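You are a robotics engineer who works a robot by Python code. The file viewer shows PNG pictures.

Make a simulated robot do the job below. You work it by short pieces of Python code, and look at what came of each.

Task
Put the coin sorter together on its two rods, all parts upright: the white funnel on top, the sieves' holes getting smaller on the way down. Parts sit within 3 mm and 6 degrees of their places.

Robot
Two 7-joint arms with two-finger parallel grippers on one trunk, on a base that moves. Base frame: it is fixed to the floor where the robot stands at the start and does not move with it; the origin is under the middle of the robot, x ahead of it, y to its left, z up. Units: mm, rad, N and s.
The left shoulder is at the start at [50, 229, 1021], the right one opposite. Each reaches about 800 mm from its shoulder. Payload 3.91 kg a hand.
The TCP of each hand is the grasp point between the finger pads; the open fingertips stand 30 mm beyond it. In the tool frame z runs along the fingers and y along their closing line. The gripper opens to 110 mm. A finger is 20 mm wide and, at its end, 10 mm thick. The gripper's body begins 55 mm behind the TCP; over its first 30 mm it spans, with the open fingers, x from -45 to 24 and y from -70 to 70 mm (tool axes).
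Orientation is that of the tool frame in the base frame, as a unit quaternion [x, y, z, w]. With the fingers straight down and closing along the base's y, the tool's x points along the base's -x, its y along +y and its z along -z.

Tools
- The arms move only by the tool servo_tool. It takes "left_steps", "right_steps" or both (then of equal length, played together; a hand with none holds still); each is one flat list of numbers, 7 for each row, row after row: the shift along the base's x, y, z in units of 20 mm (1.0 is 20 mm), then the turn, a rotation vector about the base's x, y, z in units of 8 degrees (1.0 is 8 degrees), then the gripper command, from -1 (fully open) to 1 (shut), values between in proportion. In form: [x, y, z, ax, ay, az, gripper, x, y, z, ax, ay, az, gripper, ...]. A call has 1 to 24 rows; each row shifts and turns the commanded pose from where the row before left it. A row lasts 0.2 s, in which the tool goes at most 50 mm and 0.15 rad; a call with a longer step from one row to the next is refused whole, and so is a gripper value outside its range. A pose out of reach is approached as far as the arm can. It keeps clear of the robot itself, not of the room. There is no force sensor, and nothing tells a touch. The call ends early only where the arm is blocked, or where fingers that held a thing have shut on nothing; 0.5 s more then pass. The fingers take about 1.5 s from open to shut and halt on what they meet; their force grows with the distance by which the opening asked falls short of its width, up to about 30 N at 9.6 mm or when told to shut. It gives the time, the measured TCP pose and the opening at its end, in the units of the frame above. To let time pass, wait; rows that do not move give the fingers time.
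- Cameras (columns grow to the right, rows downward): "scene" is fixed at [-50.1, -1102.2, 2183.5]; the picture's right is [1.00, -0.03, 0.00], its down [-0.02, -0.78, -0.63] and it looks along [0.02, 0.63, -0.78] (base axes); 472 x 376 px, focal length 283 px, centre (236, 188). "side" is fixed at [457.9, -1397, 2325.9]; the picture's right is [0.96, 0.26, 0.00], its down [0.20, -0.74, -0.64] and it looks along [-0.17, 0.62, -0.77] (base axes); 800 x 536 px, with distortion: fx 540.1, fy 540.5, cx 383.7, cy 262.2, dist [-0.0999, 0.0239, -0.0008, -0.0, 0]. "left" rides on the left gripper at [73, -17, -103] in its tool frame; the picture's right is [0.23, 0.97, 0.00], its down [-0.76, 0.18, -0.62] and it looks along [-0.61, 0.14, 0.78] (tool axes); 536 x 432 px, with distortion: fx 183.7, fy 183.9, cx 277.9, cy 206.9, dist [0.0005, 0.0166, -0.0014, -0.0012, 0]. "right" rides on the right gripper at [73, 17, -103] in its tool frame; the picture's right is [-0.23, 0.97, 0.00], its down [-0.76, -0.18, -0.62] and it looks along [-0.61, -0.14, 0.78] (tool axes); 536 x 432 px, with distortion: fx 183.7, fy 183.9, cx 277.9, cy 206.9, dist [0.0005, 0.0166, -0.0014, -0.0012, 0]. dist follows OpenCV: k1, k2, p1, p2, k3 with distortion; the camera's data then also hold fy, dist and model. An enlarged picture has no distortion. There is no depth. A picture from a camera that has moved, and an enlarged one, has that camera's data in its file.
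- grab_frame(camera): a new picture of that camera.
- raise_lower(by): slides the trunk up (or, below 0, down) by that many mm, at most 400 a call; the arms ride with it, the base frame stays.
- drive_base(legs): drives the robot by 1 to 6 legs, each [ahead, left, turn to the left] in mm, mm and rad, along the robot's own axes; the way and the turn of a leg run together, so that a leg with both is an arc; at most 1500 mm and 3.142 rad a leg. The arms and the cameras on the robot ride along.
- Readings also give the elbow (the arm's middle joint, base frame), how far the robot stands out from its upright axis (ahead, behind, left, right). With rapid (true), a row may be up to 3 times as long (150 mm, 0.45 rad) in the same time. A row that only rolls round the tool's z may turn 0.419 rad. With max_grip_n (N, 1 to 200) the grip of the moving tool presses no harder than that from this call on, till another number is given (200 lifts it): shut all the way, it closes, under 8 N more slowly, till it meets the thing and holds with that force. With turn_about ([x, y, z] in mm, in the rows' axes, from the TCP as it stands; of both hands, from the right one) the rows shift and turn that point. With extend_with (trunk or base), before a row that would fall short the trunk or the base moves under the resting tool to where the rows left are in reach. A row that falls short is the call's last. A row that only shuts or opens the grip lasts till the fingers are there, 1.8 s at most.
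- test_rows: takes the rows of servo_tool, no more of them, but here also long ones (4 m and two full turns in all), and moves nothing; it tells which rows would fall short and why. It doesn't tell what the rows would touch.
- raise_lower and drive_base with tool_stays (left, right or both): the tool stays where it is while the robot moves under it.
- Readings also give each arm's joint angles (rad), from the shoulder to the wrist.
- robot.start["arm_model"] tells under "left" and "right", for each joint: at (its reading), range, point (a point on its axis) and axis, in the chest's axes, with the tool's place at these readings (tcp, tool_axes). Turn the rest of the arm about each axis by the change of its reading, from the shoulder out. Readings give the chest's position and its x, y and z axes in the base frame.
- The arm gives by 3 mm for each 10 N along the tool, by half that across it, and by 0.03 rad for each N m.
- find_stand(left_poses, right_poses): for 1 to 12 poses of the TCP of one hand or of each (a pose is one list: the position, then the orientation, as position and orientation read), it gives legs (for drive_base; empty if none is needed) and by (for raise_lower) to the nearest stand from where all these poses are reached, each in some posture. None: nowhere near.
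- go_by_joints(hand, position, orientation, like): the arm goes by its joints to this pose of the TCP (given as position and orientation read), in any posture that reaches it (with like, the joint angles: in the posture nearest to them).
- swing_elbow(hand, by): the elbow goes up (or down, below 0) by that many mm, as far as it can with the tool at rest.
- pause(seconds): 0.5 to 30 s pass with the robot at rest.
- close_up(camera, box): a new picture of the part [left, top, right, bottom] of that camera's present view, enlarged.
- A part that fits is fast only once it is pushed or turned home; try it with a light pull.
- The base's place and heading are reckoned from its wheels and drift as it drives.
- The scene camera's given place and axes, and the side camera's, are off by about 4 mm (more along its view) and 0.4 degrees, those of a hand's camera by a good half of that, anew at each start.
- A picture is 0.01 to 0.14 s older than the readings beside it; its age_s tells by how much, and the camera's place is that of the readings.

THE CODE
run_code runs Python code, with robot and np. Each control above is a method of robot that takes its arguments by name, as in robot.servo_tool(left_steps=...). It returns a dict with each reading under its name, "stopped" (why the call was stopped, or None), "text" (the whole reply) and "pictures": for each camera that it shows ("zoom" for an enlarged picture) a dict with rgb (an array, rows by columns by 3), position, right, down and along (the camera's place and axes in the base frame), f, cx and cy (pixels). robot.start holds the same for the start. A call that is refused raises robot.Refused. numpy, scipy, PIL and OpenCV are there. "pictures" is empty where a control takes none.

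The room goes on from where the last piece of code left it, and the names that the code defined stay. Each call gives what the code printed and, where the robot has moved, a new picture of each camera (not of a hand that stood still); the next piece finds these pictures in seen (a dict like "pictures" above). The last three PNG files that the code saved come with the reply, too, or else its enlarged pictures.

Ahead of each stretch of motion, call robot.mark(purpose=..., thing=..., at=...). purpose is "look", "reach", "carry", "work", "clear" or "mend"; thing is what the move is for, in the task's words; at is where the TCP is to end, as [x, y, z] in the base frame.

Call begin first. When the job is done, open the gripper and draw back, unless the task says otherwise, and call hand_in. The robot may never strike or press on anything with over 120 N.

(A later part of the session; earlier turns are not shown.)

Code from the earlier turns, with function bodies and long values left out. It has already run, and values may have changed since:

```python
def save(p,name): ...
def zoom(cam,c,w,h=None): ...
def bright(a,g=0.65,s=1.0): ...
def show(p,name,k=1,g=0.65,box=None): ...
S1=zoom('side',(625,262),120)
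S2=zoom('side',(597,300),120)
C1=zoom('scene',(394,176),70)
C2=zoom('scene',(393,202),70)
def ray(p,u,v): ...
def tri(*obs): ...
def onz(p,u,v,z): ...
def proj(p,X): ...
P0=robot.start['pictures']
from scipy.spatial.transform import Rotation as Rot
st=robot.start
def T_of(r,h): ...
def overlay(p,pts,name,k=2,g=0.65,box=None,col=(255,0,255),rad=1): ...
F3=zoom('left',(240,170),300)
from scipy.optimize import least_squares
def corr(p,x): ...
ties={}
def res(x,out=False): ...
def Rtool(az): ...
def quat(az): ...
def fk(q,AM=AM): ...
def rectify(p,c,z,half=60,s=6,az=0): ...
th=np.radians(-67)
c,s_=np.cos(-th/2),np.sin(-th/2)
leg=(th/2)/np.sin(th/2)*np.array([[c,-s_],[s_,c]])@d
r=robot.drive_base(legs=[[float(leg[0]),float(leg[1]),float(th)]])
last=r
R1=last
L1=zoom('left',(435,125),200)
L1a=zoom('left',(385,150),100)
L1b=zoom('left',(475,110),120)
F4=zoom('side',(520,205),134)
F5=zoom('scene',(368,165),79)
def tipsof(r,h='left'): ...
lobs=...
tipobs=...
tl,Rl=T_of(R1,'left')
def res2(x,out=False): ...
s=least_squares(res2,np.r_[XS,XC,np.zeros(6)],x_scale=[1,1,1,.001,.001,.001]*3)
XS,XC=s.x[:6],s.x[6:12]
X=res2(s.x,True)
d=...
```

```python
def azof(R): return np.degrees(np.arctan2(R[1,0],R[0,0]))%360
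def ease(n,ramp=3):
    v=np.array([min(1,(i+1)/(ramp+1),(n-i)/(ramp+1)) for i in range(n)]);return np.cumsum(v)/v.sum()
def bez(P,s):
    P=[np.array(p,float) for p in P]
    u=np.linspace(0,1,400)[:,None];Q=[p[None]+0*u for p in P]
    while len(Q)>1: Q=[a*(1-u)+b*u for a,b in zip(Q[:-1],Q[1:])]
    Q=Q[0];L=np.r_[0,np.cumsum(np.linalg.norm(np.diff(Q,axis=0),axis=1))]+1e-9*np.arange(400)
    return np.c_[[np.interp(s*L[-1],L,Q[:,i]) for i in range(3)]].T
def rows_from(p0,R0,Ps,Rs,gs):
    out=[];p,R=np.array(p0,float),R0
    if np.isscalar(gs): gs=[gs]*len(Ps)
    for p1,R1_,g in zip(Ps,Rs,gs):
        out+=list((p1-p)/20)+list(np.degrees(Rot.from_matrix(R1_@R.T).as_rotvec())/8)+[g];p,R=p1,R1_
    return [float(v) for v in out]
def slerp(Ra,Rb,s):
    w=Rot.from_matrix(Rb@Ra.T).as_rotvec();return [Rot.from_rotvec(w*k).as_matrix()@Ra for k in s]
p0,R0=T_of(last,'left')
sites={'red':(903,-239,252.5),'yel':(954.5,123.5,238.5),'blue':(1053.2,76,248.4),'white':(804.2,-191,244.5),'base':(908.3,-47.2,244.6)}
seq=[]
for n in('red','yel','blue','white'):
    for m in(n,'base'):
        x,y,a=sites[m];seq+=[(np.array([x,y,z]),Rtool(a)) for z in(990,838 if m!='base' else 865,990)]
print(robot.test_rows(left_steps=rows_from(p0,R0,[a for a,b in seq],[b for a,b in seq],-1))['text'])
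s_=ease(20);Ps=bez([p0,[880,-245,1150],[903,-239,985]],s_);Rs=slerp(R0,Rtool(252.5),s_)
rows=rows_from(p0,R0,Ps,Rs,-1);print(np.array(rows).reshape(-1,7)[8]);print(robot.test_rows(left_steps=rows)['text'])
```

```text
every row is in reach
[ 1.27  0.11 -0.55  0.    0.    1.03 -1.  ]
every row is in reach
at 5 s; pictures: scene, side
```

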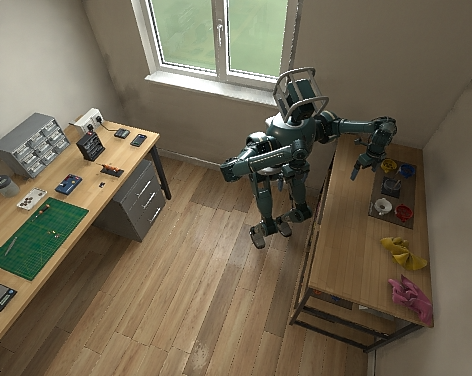

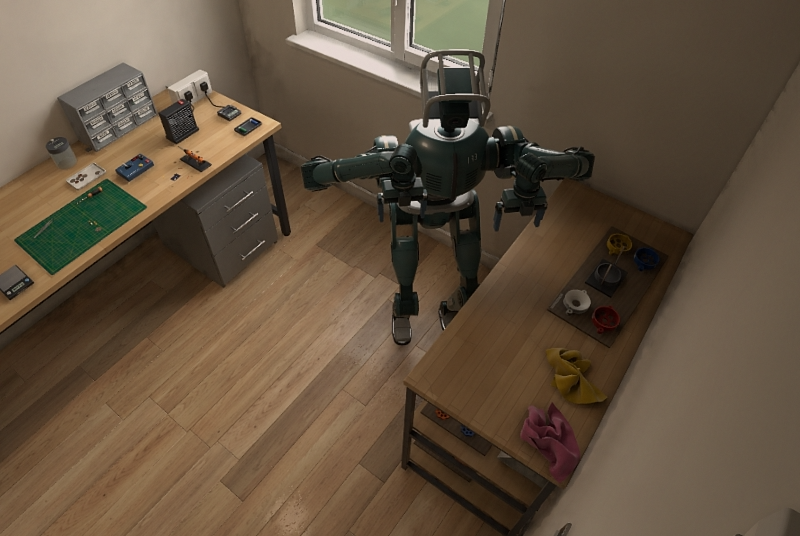

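```python
src=r'''
import numpy as np, cv2
from PIL import Image
from scipy.spatial.transform import Rotation as Rot
from scipy.optimize import least_squares
from scipy.ndimage import map_coordinates
def rv(v): return cv2.Rodrigues(np.asarray(v,float))[0]
def circ(c,r,z,n,a0=0,a1=360):
    a=np.radians(a0+(np.arange(n)+.5)*(a1-a0)/n)
    return np.c_[c[0]+r*np.cos(a),c[1]+r*np.sin(a),np.full(n,z)],np.c_[-np.sin(a),np.cos(a),0*a]
def line(a,b,n):
    a,b=np.array(a,float),np.array(b,float);t=((np.arange(n)+1)/(n+1))[:,None]
    return a+(b-a)*t,np.tile((b-a)/np.linalg.norm(b-a),(n,1))
def sil(c,r,z0,z1,cam,n):
    d=cam[:2]-np.array(c);D=max(np.linalg.norm(d),r*1.001);a=np.arctan2(d[1],d[0]);b=np.arccos(r/D)
    return [line([c[0]+r*np.cos(a+s*b),c[1]+r*np.sin(a+s*b),z0],[c[0]+r*np.cos(a+s*b),c[1]+r*np.sin(a+s*b),z1],n) for s in(1,-1)]
def edges(kind,V,cam):
    g=lambda k:V[k][0];L=g('L');E=[]
    if kind in('red','yel','blue'):
        E+=[circ((0,0),g('Ro'),g('H'),90),circ((0,0),g('Ri'),g('H'),90)]
        for i in range(7):
            c=(0,0) if i==6 else g('pitch')*np.array([np.cos(np.radians(30+60*i)),np.sin(np.radians(30+60*i))])
            E.append(circ(c,g('h'+kind),g('tf'),24))
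    if kind=='white':
        E+=[circ((0,0),g('wR'),g('wH'),90),circ((0,0),g('wr'),g('wz'),40)]
    if kind!='base':
        for s in(1,-1): E+=[circ((s*L,0),g('lr'),g('lh'),24),circ((s*L,0),g('lR'),g('lh'),30,-130+90*(1-s),130+90*(1-s))]
    else:
        a,b,t=g('pa'),g('pb'),g('pt');C=[(a,b,t),(-a,b,t),(-a,-b,t),(a,-b,t)]
        E+=[line(C[i],C[(i+1)%4],24) for i in range(4)]
        E+=[circ((0,0),g('dRo'),g('dH'),70),circ((0,0),g('dRi'),g('dH'),70)]
        for s in(1,-1): E+=sil((s*L,0),g('rr'),t+20,g('rH')-6,cam,30)
    return np.vstack([e[0] for e in E]),np.vstack([e[1] for e in E])
def inside(kind,V,P,e=0.25):
    g=lambda k:V[k][0];x,y,z=P[...,0],P[...,1],P[...,2];r=np.hypot(x,y);rl=np.hypot(abs(x)-g('L'),y)
    if kind=='base':
        return ((r<g('dRo')-e)&(r>g('dRi')+e)&(z<g('dH')-e))|((rl<g('rr')-e)&(z<g('rH')))
    m=(rl<g('lR')-e)&(rl>g('lr')+e)&(z>0)&(z<g('lh')-e)
    if kind=='white':
        zt=g('wz')+(r-g('wr'))/(g('wR')-g('wr'))*(g('wH')-g('wz'))
        return m|((r<g('wR')-e)&(r>g('wr')+e)&(z>0)&(z<zt-e))
    m|=(r<g('Ro')-e)&(r>g('Ri')+e)&(z>0)&(z<g('H')-e)
    p=g('pitch');dh=np.minimum(np.minimum(r,np.hypot(x,abs(y)-p)),np.hypot(abs(x)-p*.866,abs(y)-p/2))
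    return m|((r<g('Ri'))&(z>0)&(z<g('tf')-e)&(dh>g('h'+kind)+e))
def inhand(P,gap,own):
    x,y,z=P[...,0],P[...,1],P[...,2];ay=abs(y)
    m=(abs(x)<12)&(ay>gap/2-1)&(ay<gap/2+17)&(z<32)&(z>-60)
    m|=(x<26)&(x>-46)&(ay<72)&(z<-53)&(z>-125)
    if not own:
        m|=(np.hypot(x,y)<55)&(z<-110)&(z>-240)
        m|=(x>20)&(x<105)&(y>-45)&(y<10)&(z<-88)&(z>-150)
    return m
def pose6(v): return v[:3],rv([0,0,np.radians(v[5])])@rv(np.radians([v[3],v[4],0]))
class World:
    def __init__(s): s.V={};s.prior={};s.views=[];s.stops={}
    def add(s,k,v,sig):
        v=np.atleast_1d(np.array(v,float));s.V[k]=v.copy();s.prior[k]=(v.copy(),np.broadcast_to(np.array(sig,float),v.shape).copy())
    def tool(s,k,V=None):
        V=V or s.V;t,R,_=s.stops[k];d=V['T'+k];return t+d[:3],rv(np.radians(d[3:]))@R
    def cam(s,w,V=None):
        V=V or s.V;p=w['p'];d=V['C'+w['cam']]
        if w['cam']=='left':
            t,R=s.tool(w['stop'],V);return t+R@(s.he[0]+d[:3]),R@rv(np.radians(d[3:]))@s.he[1]
        return p['position']+d[:3],rv(np.radians(d[3:]))@w['M']
    def pic(s,w):
        o,M=s.cam(w);q=dict(w['p']);q['position']=o;q['right'],q['down'],q['along']=M.T;return q
    def obj(s,key,w=None,V=None):
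        V=V or s.V;t,R=pose6(V[key])
        if key.startswith('G'):
            tt,TR=s.tool(w['stop'],V);TR=TR@np.diag([1,-1,-1.]);return tt+TR@t,TR@R
        return t+[0,0,V['zm'][0]],R
    def view(s,p,cam,stop,objs,use=None,sig=.6):
        M=np.c_[p['right'],p['down'],p['along']];U,_,Vt=np.linalg.svd(M)
        w=dict(p=p,cam=cam,stop=stop,objs=dict(objs),use=use,M=U@Vt,obs=[],sig=sig,on=True)
        w['im']=cv2.GaussianBlur(((p['rgb']/255.)**.6*255).astype(np.float32),(0,0),.7);s.views.append(w);return w
    def px(s,w,X,o,M):
        c=(X-o)@M;p=w['p'];return np.c_[p['cx']+p['f']*c[:,0]/c[:,2],p['cy']+p['f']*c[:,1]/c[:,2]],c[:,2]
    def visible(s,w,kind):
        o,M=s.cam(w);t,R=s.obj(w['objs'][kind],w);P,T=edges(kind,s.V,(o-t)@R);X=P@R.T+t
        uv,dep=s.px(w,X,o,M);tv=s.px(w,X+.1*T@R.T,o,M)[0]-uv;tv/=np.linalg.norm(tv,axis=1)[:,None]+1e-12;nv=np.c_[tv[:,1],-tv[:,0]]
        h,wd=w['im'].shape[:2];idx=np.where((uv[:,0]>5)&(uv[:,0]<wd-5)&(uv[:,1]>5)&(uv[:,1]<h-5)&(dep>5))[0]
        if len(idx):
            d=o-X[idx];D=np.linalg.norm(d,axis=1);d/=D[:,None];ts=np.r_[np.arange(.6,60,.6),np.arange(60,200,1.2),np.arange(200,500,5)]
            Q=X[idx][:,None]+d[:,None]*np.minimum(ts[None],D[:,None]-3)[...,None];hid=np.zeros(len(idx),bool)
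            for k2,key in w['objs'].items():
                t2,R2=s.obj(key,w);hid|=inside(k2,s.V,(Q-t2)@R2,.25 if k2==kind else -1.).any(1)
            if w['stop']:
                tt,TR=s.tool(w['stop']);hid|=inhand((Q-tt)@TR,s.stops[w['stop']][2],w['cam']=='left').any(1)
            idx=idx[~hid]
        return idx,uv[idx],nv[idx],dep[idx]
    def match(s,w,win,thr=2.5):
        w['obs']=[]
        for kind in (w['use'] or w['objs']):
            idx,uv,nv,dep=s.visible(w,kind)
            if len(idx)<8: continue
            W_=max(2.,win*w['p']['f']/np.median(dep));ts=np.arange(-W_-.5,W_+.51,.25);tv=np.c_[-nv[:,1],nv[:,0]];pr=0
            for k in(-1.5,0,1.5):
                Q=uv[:,None]+nv[:,None]*ts[None,:,None]+k*tv[:,None]-.5
                pr=pr+np.stack([map_coordinates(w['im'][...,c],[Q[...,1],Q[...,0]],order=1,mode='nearest') for c in range(3)],-1)/3
            G=np.linalg.norm(pr[:,4:]-pr[:,:-4],axis=2);tt=ts[2:-2]
            G=cv2.GaussianBlur(G,(9,1),1.5,borderType=cv2.BORDER_REPLICATE)
            pk=np.zeros_like(G);pk[:,1:-1]=G[:,1:-1]*((G[:,1:-1]>G[:,:-2])&(G[:,1:-1]>=G[:,2:]))
            j=np.argmax(pk*np.exp(-.5*(tt/W_/.8)**2),1);i=np.arange(len(j));ok=pk[i,j]>thr;j=np.clip(j,1,len(tt)-2)
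            a,b,c=G[i,j-1],G[i,j],G[i,j+1];off=tt[j]+.25*np.clip(.5*(a-c)/(a-2*b+c-1e-9),-1,1)
            if ok.sum()>5: w['obs'].append((kind,idx[ok],(uv+nv*off[:,None])[ok],nv[ok]))
    def vres(s,w,V):
        o,M=s.cam(w,V);r=[np.zeros(0)]
        for kind,idx,uv,nv in w['obs']:
            t,R=s.obj(w['objs'][kind],w,V);P=edges(kind,V,(o-t)@R)[0][idx]
            r.append(((s.px(w,P@R.T+t,o,M)[0]-uv)*nv).sum(1)/w['sig'])
        return np.concatenate(r)
    def deps(s,w,k):
        if k[0]=='T': return k=='T'+str(w['stop'])
        if k[0]=='C': return k=='C'+w['cam']
        if k[0] in'GP': return k in [w['objs'][o[0]] for o in w['obs']]
        return True
    def solve(s,keys=None,views=None,it=4,wt=.25,extra=None):
        keys=keys or list(s.V);views=[w for w in (views or s.views) if w['on']];ix={};n=0
        for k in keys: ix[k]=n;n+=len(s.V[k])
        for _ in range(it):
            A=np.zeros((n,n));b=np.zeros(n)
            def acc(f,ks,robust):
                r=f(s.V)
                if not len(r) or not ks: return
                cols=[];J=[]
                for k in ks:
                    for j in range(len(s.V[k])):
                        V=dict(s.V);V[k]=s.V[k].copy();V[k][j]+=1e-3;J.append((f(V)-r)/1e-3);cols.append(ix[k]+j)
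                J=np.array(J).T;ww=wt/(1+r**2) if robust else np.ones(len(r))
                A[np.ix_(cols,cols)]+=J.T@(J*ww[:,None]);b[cols]+=J.T@(r*ww)
            for w in views: acc(lambda V:s.vres(w,V),[k for k in keys if s.deps(w,k)],True)
            if extra: acc(extra,keys,False)
            for k in keys:
                m,sg=s.prior[k];i=np.arange(len(m))+ix[k];A[i,i]+=1/sg**2;b[i]+=(s.V[k]-m)/sg**2
            dx=-np.linalg.solve(A,b)
            for k in keys: s.V[k]=s.V[k]+dx[ix[k]:ix[k]+len(s.V[k])]
        sd=np.sqrt(np.diag(np.linalg.inv(A)));s.sd={k:sd[ix[k]:ix[k]+len(s.V[k])] for k in keys}
    def draw(s,w,name,k=3,box=None,g=.6):
        a=cv2.resize(((w['p']['rgb']/255.)**g*255).astype(np.uint8),None,fx=k,fy=k,interpolation=cv2.INTER_CUBIC)
        for kind in w['objs']:
            for u,v in s.visible(w,kind)[1]: cv2.circle(a,(int((u*k-.5)*16),int((v*k-.5)*16)),20,(0,255,0),-1,cv2.LINE_AA,4)
        if box is not None: a=a[box[1]*k:box[3]*k,box[0]*k:box[2]*k]
        if name: Image.fromarray(a).save(name)
        return a
'''
exec(src)
W=World()
for k,v,sg in[('L',53,1),('Ro',44,2),('Ri',41,2),('H',24,3),('tf',2,.5),('pitch',26.5,2),('hred',9.25,.3),('hyel',10.1,.5),('hblue',11.4,.5),('wR',44,2),('wH',26,3),('wr',15,2),('wz',3,2),('lr',3.6,.5),('lR',9,1),('lh',14,2),('pa',70,2),('pb',51,2),('pt',8,2),('dRo',44,2),('dRi',41,2),('dH',32,3),('rr',3,.3),('rH',128,3),('zm',805.5,5)]: W.add(k,v,sg)
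for n,(x,y,a) in sites.items(): W.add('P'+n,[x,y,0,0,0,a],[10,10,.02,.01,.01,5])
W.add('Cside',np.r_[XS[:3],np.degrees(XS[3:])],[6,6,6,.4,.4,.4]);W.add('Cscene',np.r_[XC[:3],np.degrees(XC[3:])],[6,6,6,.4,.4,.4])
for rr_,p in((st,P0['left']),(R1,L1)):
    t,R=T_of(rr_,'left');print(R.T@(p['position']-t),(R.T@np.c_[p['right'],p['down'],p['along']]).T.round(4).tolist())
U,_,Vt=np.linalg.svd(R.T@np.c_[p['right'],p['down'],p['along']]);W.he=(np.array([73.4,-17,-103.4]),U@Vt)
W.add('Cleft',np.zeros(6),[3,3,3,.3,.3,.3])
def addstop(k,r):
    t,R=T_of(r,'left');W.stops[k]=(t,R,r['left_finger_gap']);W.add('T'+k,np.zeros(6),[.5,.5,.5,.12,.12,.12])
addstop('1',R1)
objs={n:'P'+n for n in sites}
for p in(S1,S2):W.view(p,'side',None,objs)
for p in(C1,C2):W.view(p,'scene',None,objs)
for p in(L1a,L1b):W.view(p,'left','1',objs)
W.draw(W.views[0],'a.png',2);W.draw(W.views[1],'b.png',2);W.draw(W.views[4],'c.png',2);
```

```text
[  73.9  -17.3 -104.7] [[0.2266, 0.974, 0.0002], [-0.7621, 0.1775, -0.6226], [-0.6065, 0.1408, 0.7825]]
[  74.04  -17.12 -103.  ] [[0.2252, 0.9743, 0.0005], [-0.7619, 0.1763, -0.6232], [-0.6073, 0.1401, 0.7819]]
at 5 s; pictures: a.png, b.png, c.png
```

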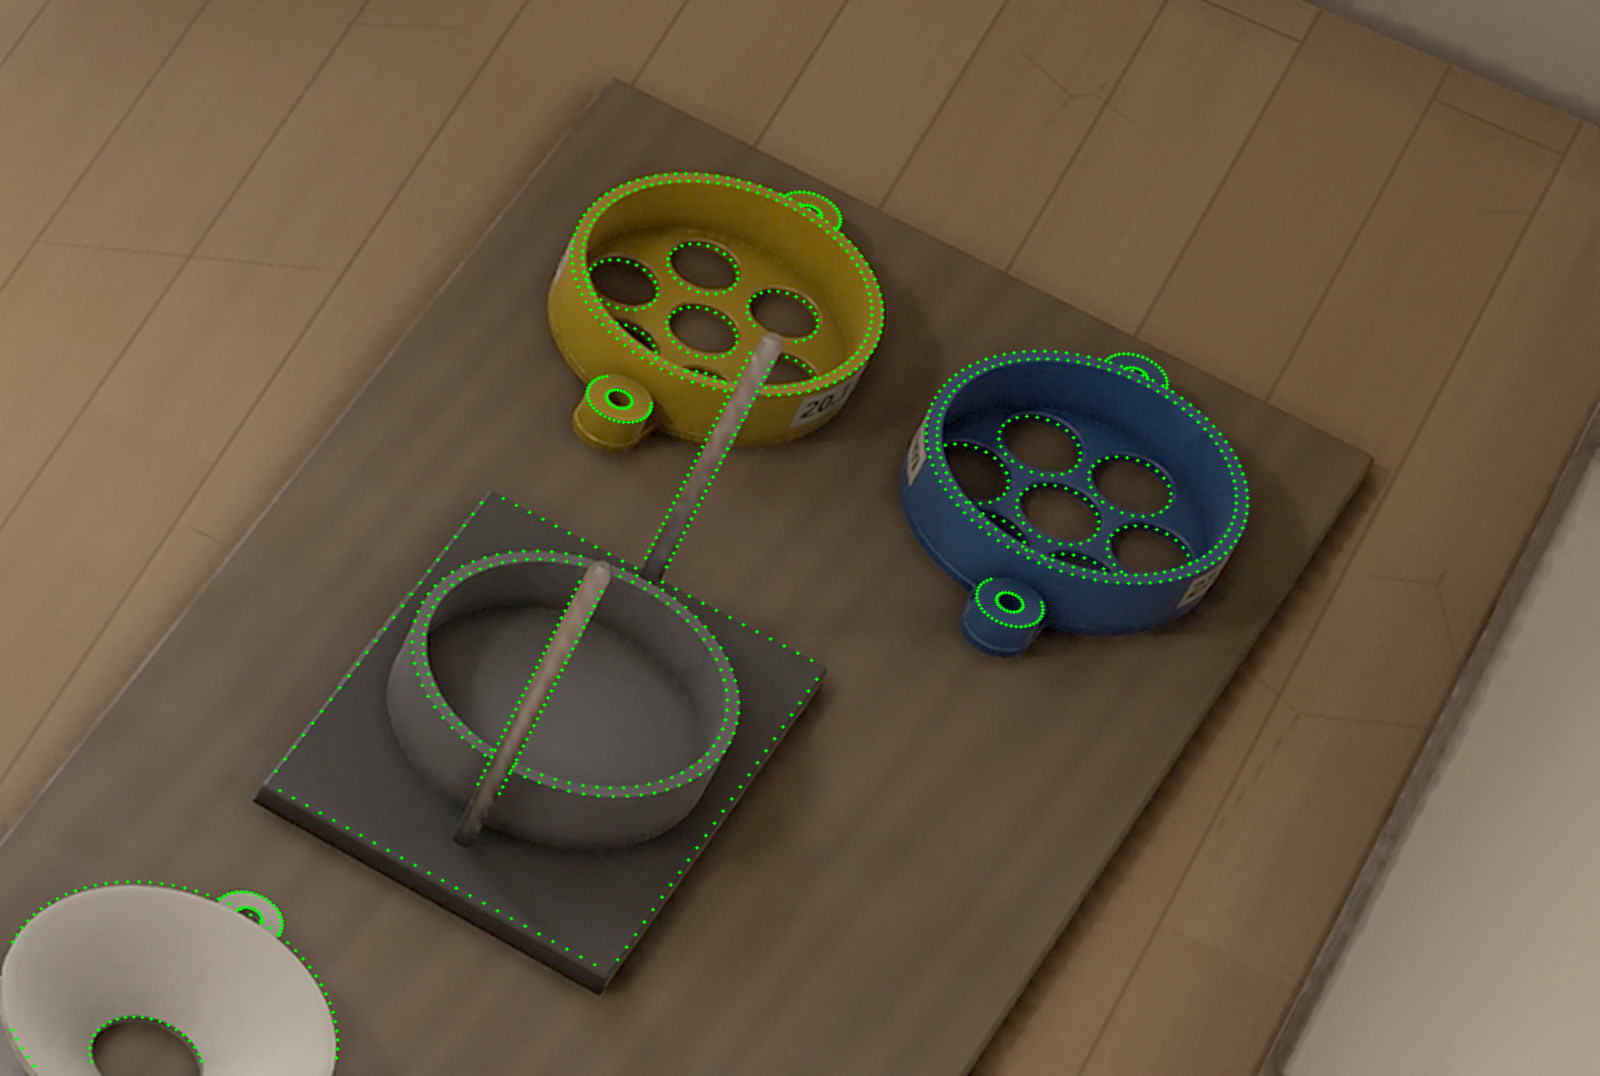

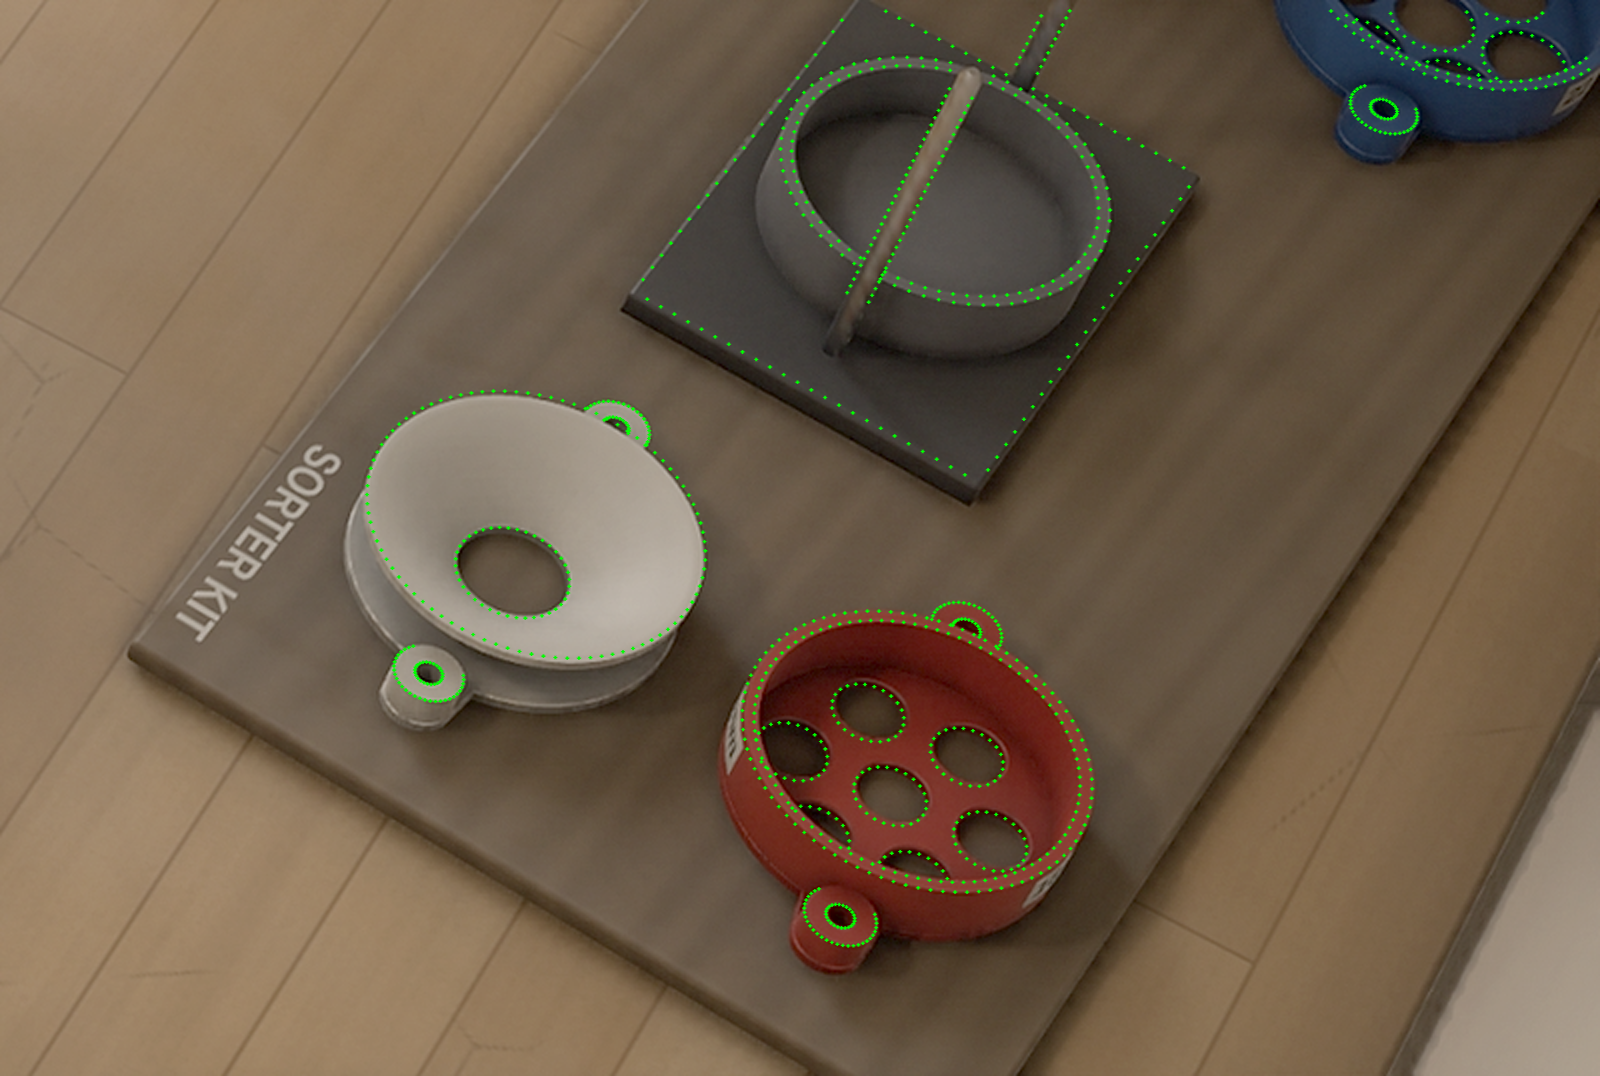

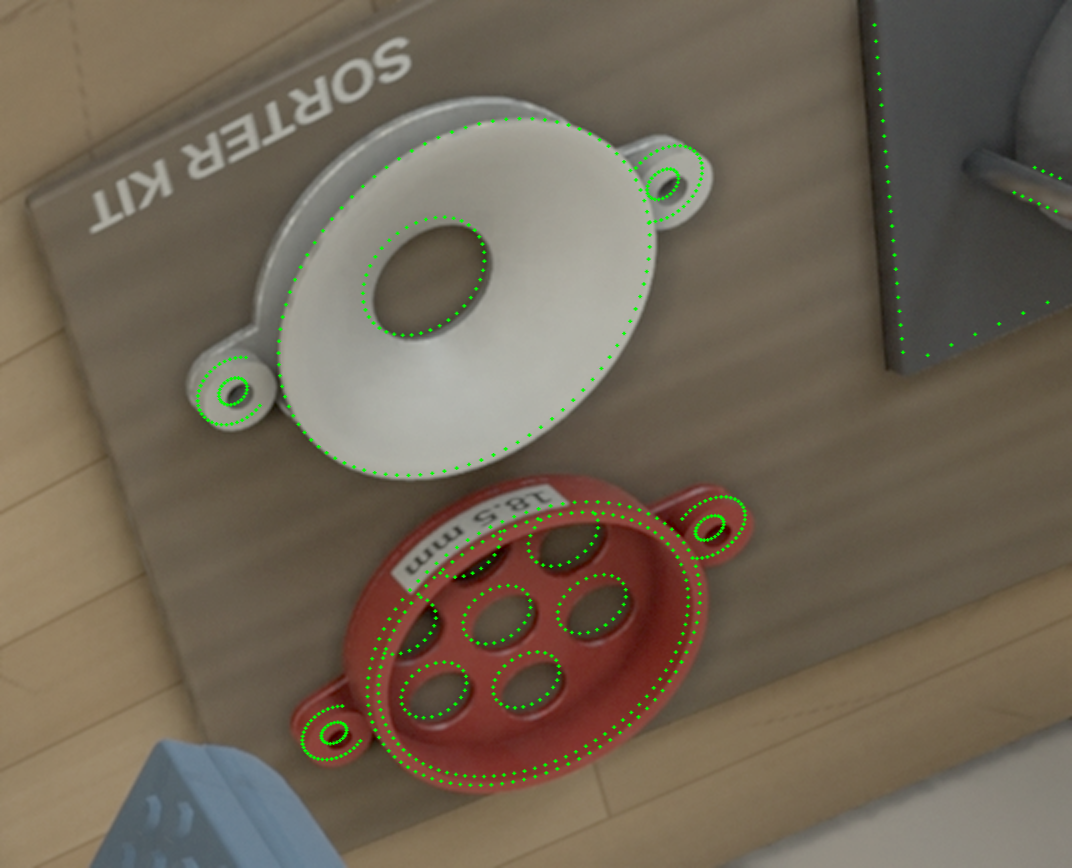

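```python
def gcmd(w): return 1-2*w/110
robot.mark(purpose='reach',thing='red sieve',at=[903,-239,839])
s_=ease(20);Ps=bez([p0,[880,-245,1150],[903,-239,965]],s_);Rs=slerp(R0,Rtool(252.5),s_)
gs=[-1]*10+[gcmd(99)]*10
last=robot.servo_tool(left_steps=rows_from(p0,R0,Ps,Rs,gs));print(last['text']);R2=last
cmd=(Ps[-1],Rs[-1])
t,R=T_of(last,'left');p=last['pictures']['left'];print(R.T@(p['position']-t),(R.T@np.c_[p['right'],p['down'],p['along']]).T.round(4).tolist(),azof(R))
```

```text
clock: 9.8
left_position: [903.3, -241.0, 964.4]
left_orientation: [-0.59, 0.807, 0.002, 0.0]
left_finger_gap: 99.0
left_joint angles: [1.855, 0.843, -2.124, 0.934, -1.213, 1.422, -0.684]
left_elbow: [779.8, 30.2, 1192.9]
right_position: [202.3, -307.2, 1219.6]
right_orientation: [0.558, 0.83, 0.0, 0.0]
right_finger_gap: 110.0
right_joint angles: [2.18, 0.834, -1.436, 1.806, -0.99, 2.011, -2.007]
right_elbow: [-63.4, -278.5, 1271.1]
left joints allow a turn about the tool's z of: [2.269, -3.665]
trunk travel left (down, up): [-362.0, 141.0]
robot x, y, heading: [261.8, 105.6, -1.189]
stands out: [654.0, 295.0, 523.0, 510.0]
chest position: [263.2, 104.9, 1141.4]
chest axes: [[0.3761, -0.9266, 0.0], [0.9266, 0.3761, 0.0], [0.0, 0.0, 1.0]]
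Traceback (most recent call last):
  File "code14", line 7, in <module>
    t,R=T_of(last,'left');p=last['pictures']['left'];print(R.T@(p['position']-t),(R.T@np.c_[p['right'],p['down'],p['along']]).T.round(4).tolist(),azof(R))
                            ~~~~~~~~~~~~~~~~^^^^^^^^
KeyError: 'left'
at 10 s; pictures: scene, left, side
```

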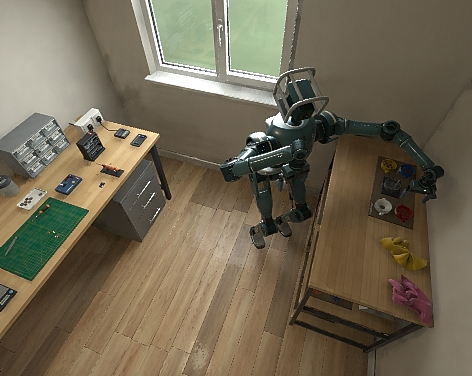

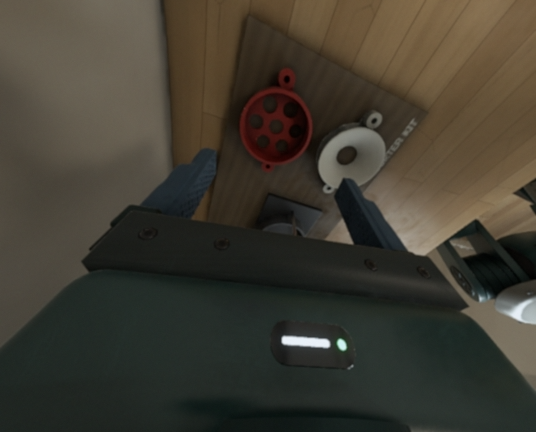

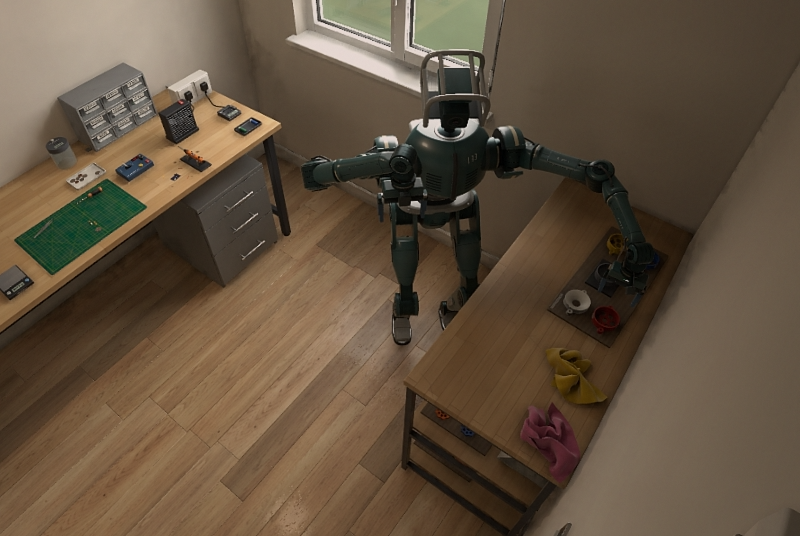

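```python
import time
L2a=zoom('left',(277,120),140);L2b=zoom('left',(325,175),170)
def zoomat(cam,Xw,w=None):
    p=corr(P0[cam],np.r_[W.V['C'+cam][:3],np.radians(W.V['C'+cam][3:])]);return zoom(cam,proj(p,np.array(Xw,float))[0],w or {'side':120,'scene':70}[cam])
S3=zoomat('side',[890,-220,890]);C3=zoomat('scene',[890,-220,890])
t,R=T_of(last,'left');p=L2a;print(R.T@(p['position']-t),(R.T@np.c_[p['right'],p['down'],p['along']]).T.round(4).tolist(),azof(R),L2b['position']-p['position'],seen['left']['position']-p['position'])
addstop('2',R2)
w2a=W.view(L2a,'left','2',objs);w2b=W.view(L2b,'left','2',objs)
W.draw(w2a,'a.png',3)
ws3=W.view(S3,'side','2',objs);wc3=W.view(C3,'scene','2',objs)
overlay(W.pic(ws3),tipsof(R2),'b.png',2,rad=2);overlay(W.pic(wc3),tipsof(R2),'c.png',3,rad=2)
```

```text
[  70.86  -16.95 -103.62] [[0.2266, 0.974, -0.0007], [-0.7627, 0.1769, -0.6219], [-0.6057, 0.1415, 0.783]] 252.34106975228667 [0. 0. 0.] [0. 0. 0.]
at 10 s; pictures: a.png, b.png, c.png
```

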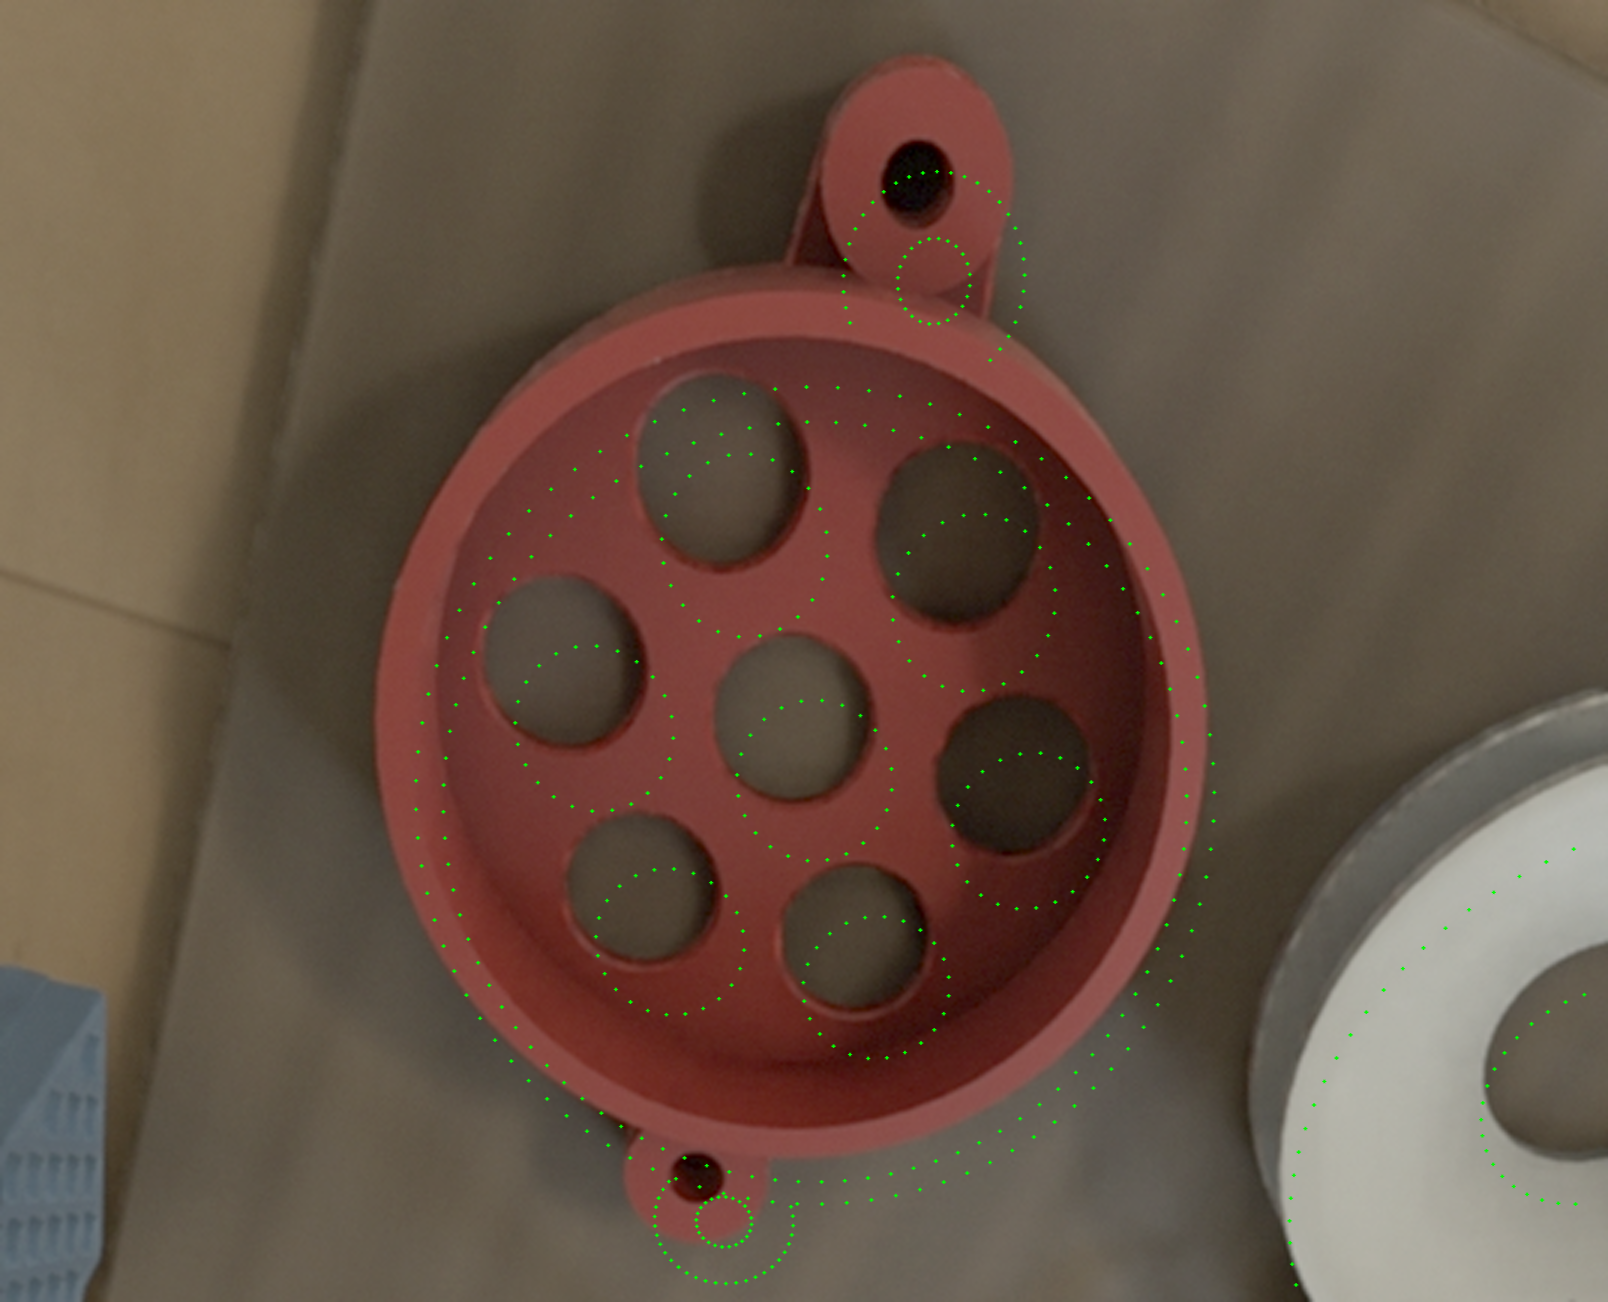

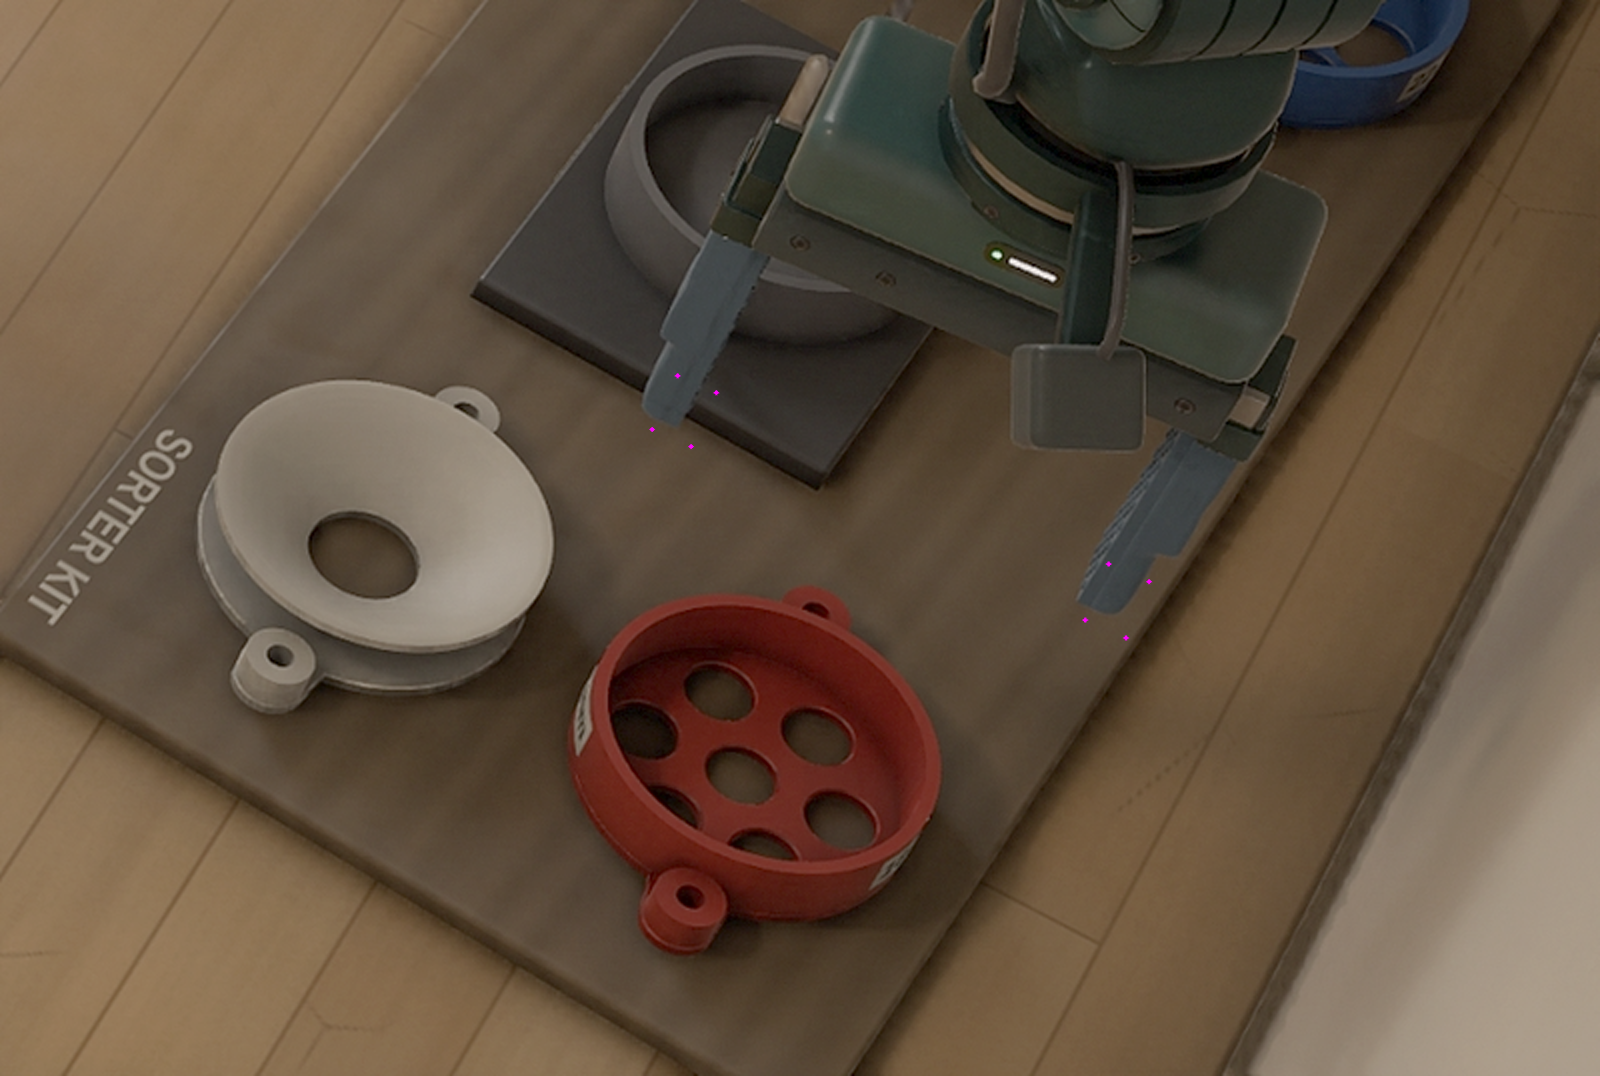

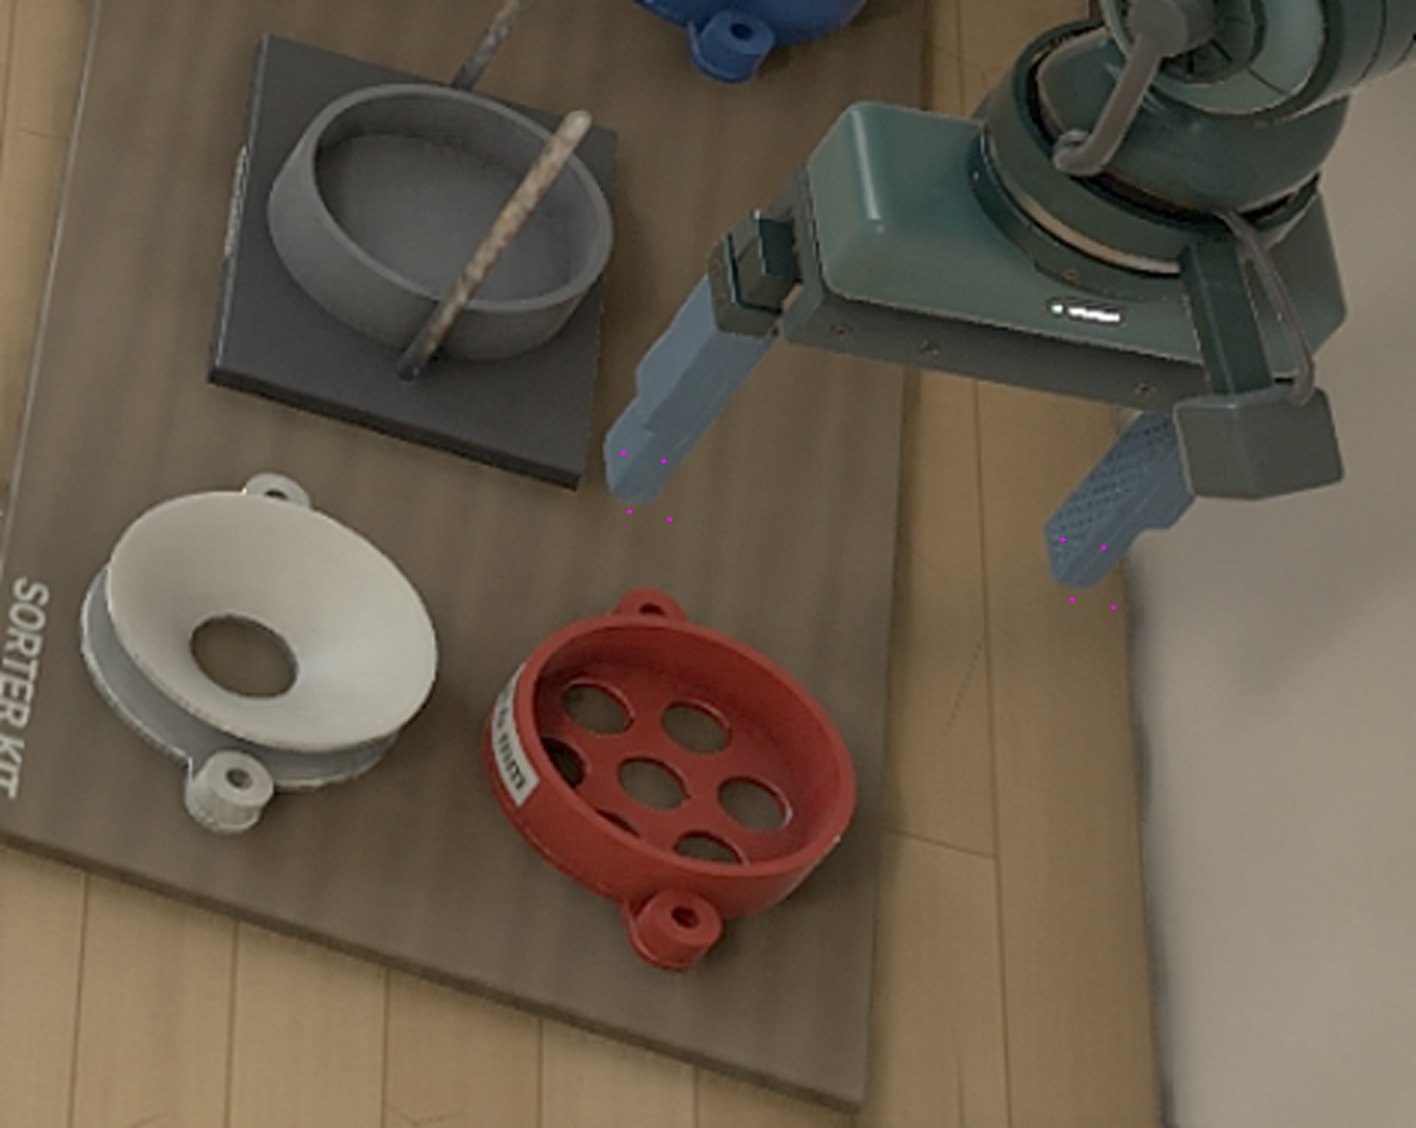

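```python
W.he=(np.array([73.,-17,-103.4]),W.he[1])
def addstop(k,r,p=None):
    t,R=T_of(r,'left')
    if p is not None:
        U,_,Vt=np.linalg.svd(np.c_[p['right'],p['down'],p['along']]@W.he[1].T);R=U@Vt
        t=(t+p['position']-R@W.he[0])/2
    W.stops[k]=(t,R,r['left_finger_gap']);W.add('T'+k,np.zeros(6),[.8,.8,.8,.15,.15,.15])
addstop('1',R1,L1);addstop('2',R2,L2a)
W.add('tip',[10,0,30],[.5,1,1]);W.add('scr',[24,49,27,-61],[1,3,3,4])
def vw(p,cam,stop):
    U,_,Vt=np.linalg.svd(np.c_[p['right'],p['down'],p['along']]);return dict(p=p,cam=cam,stop=stop,M=U@Vt)
def tipf(sx,sy,gap): return lambda V:np.array([sx*V['tip'][0],sy*(gap/2+V['tip'][1]),V['tip'][2]])
def scrf(i): return lambda V:np.array([V['scr'][0],[-V['scr'][1],-V['scr'][2],V['scr'][2],V['scr'][1]][i],V['scr'][3]])
MP=[]
def mp(w,k,lst,sig):
    for f,uv in lst: MP.append((w,f,np.array(uv)/k,sig))
mp(vw(F3,'left','1'),3,[(tipf(1,-1,110),(621,529)),(tipf(-1,-1,110),(622,655)),(tipf(1,1,110),(1393,692)),(tipf(-1,1,110),(1336,795)),(scrf(0),(297,990)),(scrf(1),(694,1046)),(scrf(2),(1504,1160))],.8)
mp(vw(P0['left'],'left','1'),2,[(scrf(3),(846,543.6))],1.)
mp(ws3,2,[(scrf(3),(799,243)),(scrf(2),(886,279)),(scrf(0),(1185,406)),(tipf(1,1,99),(681,428)),(tipf(1,-1,99),(1077,601))],.8)
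mp(wc3,3,[(scrf(3),(840,331)),(scrf(2),(929,346)),(scrf(1),(1145,390)),(tipf(1,-1,99),(1054,583)),(tipf(-1,-1,99),(1045,526)),(tipf(1,1,99),(651,503))],.8)
mp(vw(F4,'side','1'),2,[(tipf(1,1,110),(951,750)),(tipf(-1,1,110),(974,804)),(tipf(-1,-1,110),(533,850))],1.5)
mp(vw(F5,'scene','1'),3,[(tipf(1,1,110),(765,647)),(tipf(-1,1,110),(815,696))],1.5)
W.prior['T1']=(np.zeros(6),np.array([2,2,2,.25,.25,.25]))
OP=[(w2a,'Pred',[53,0,14],(918/3,184/3)),(w2a,'Pred',[-53,0,14],(698/3,1178/3)),(w2a,'Pred',[0,0,2.5],(795/3,718/3)),(w2a,'Pred',[0,26.5,2.5],(565/3,663/3)),(w2a,'Pred',[0,-26.5,2.5],(1015/3,776/3)),
 (W.views[4],'Pred',[53,0,14],(338/2,739/2)),(W.views[4],'Pred',[-53,0,14],(719/2,534/2)),(W.views[4],'Pwhite',[53,0,14],(237/2,395/2)),(W.views[4],'Pwhite',[-53,0,14],(673/2,187/2))]
def extra(V):
    r=[]
    for w,f,uv,sig in MP:
        t,R=W.tool(w['stop'],V);r.append((W.px(w,(t+R@f(V))[None],*W.cam(w,V))[0][0]-uv)/sig)
    for w,key,P,uv in OP:
        t,R=W.obj(key,w,V);r.append((W.px(w,(t+R@P)[None],*W.cam(w,V))[0][0]-uv)/2)
    return np.concatenate(r)
t0=time.time()
for w in W.views:
    if w['cam']!='left': W.match(w,1.5)
W.solve(extra=extra,it=3);print(time.time()-t0,extra(W.V))
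OP=[]
for win in(1.5,1,.8):
    for w in W.views: W.match(w,win)
    W.solve(extra=extra,it=3)
for k in W.V: print(k,W.V[k],W.sd[k])
for w in W.views: r=W.vres(w,W.V)*w['sig'];print(w['cam'],len(r),np.median(abs(r)))
print(extra(W.V),time.time()-t0)
W.draw(w2a,'a.png',3);W.draw(w2b,'b.png',3);W.draw(W.views[5],'c.png',3);
```

```text
2.571897029876709 [ 0.32 -0.23  0.16  0.3  -0.85 -0.03 -0.27 -0.18 -0.17 -0.24  0.17 -0.09  0.16  0.23 -0.24  0.48  0.59 -0.02 -0.28  0.3  -0.15  0.67 -0.81 -0.64
 -0.05  0.08 -0.03 -0.35 -0.31  0.43 -0.19 -0.69  0.62 -0.04  0.47 -0.11  0.04  0.13 -0.04 -0.42  0.33  0.3   0.17 -0.16 -0.64 -0.37 -0.29 -0.01
  0.02 -0.14  0.47  0.16 -0.11  0.35  0.03  0.24  0.18 -0.33  0.42 -0.04 -0.18 -0.25  0.36  0.01 -0.25  0.07]
L [52.97] [0.12]
Ro [44.06] [0.1]
Ri [40.28] [0.09]
H [22.97] [0.45]
tf [2.31] [0.44]
pitch [26.32] [0.06]
hred [9.1] [0.03]
hyel [9.81] [0.08]
hblue [11.06] [0.06]
wR [44.11] [0.1]
wH [22.93] [0.45]
wr [14.63] [0.05]
wz [2.51] [0.46]
lr [3.33] [0.03]
lR [9.05] [0.03]
lh [12.95] [0.45]
pa [69.93] [0.17]
pb [50.85] [0.12]
pt [7.43] [0.46]
dRo [44.06] [0.1]
dRi [40.33] [0.1]
dH [30.57] [0.46]
rr [2.88] [0.04]
rH [127.92] [3.]
zm [807.77] [1.34]
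Pred [ 906.3  -242.66   -0.     -0.     -0.    252.23] [0.76 0.77 0.02 0.01 0.01 0.12]
Pyel [959.43 120.17  -0.    -0.    -0.   238.25] [1.1  1.18 0.02 0.01 0.01 0.15]
Pblue [1058.43   72.32    0.     -0.      0.    248.24] [1.11 1.17 0.02 0.01 0.01 0.14]
Pwhite [ 807.32 -194.78    0.      0.     -0.    244.21] [0.75 0.78 0.02 0.01 0.01 0.12]
Pbase [912.39 -50.92  -0.     0.    -0.   244.23] [0.87 0.91 0.02 0.01 0.01 0.12]
Cside [-19.11  -3.67  -2.74  -0.08   0.16  -0.52] [2.58 2.64 3.01 0.03 0.03 0.11]
Cscene [-15.05   2.12  -7.16  -0.21   0.68  -0.57] [2.67 2.65 2.79 0.04 0.04 0.11]
Cleft [-3.84 -1.67  3.4  -0.29  0.05 -0.08] [0.38 0.18 0.95 0.07 0.12 0.1 ]
T1 [ 0.87 -2.46 -0.75  0.04  0.    0.1 ] [0.98 0.98 0.9  0.12 0.09 0.11]
T2 [ 0.03  0.57  0.12 -0.03  0.05  0.14] [0.74 0.74 0.74 0.11 0.08 0.11]
tip [ 9.59  0.55 29.75] [0.15 0.18 0.9 ]
scr [ 22.73  45.98  25.23 -63.13] [0.36 0.21 0.15 0.95]
side 1165 0.1125468143648429
side 1076 0.1669325706487303
scene 1115 0.14942213014089437
scene 926 0.16981559997358028
left 627 0.14958783598014638
left 354 0.2602222818233485
left 488 0.18676233808904324
left 580 0.15504170308871823
side 730 0.1805564988548534
scene 892 0.1443664642885089
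[ 0.09 -0.22 -0.17  0.25 -0.91  0.53 -0.35  0.26 -0.15 -0.39  0.22 -0.07  0.24  0.59 -0.36  0.66  0.63  0.35 -0.26  0.57 -0.02  0.7  -1.17 -0.3
 -0.3   0.07 -0.23 -0.24 -0.57  0.48 -0.46 -0.76  0.25 -0.08  0.   -0.08 -0.23  0.34 -0.6  -0.57 -0.21  0.09 -0.37 -0.36 -0.7  -0.42 -0.35 -0.11] 12.60142970085144
at 10 s; pictures: a.png, b.png, c.png
```

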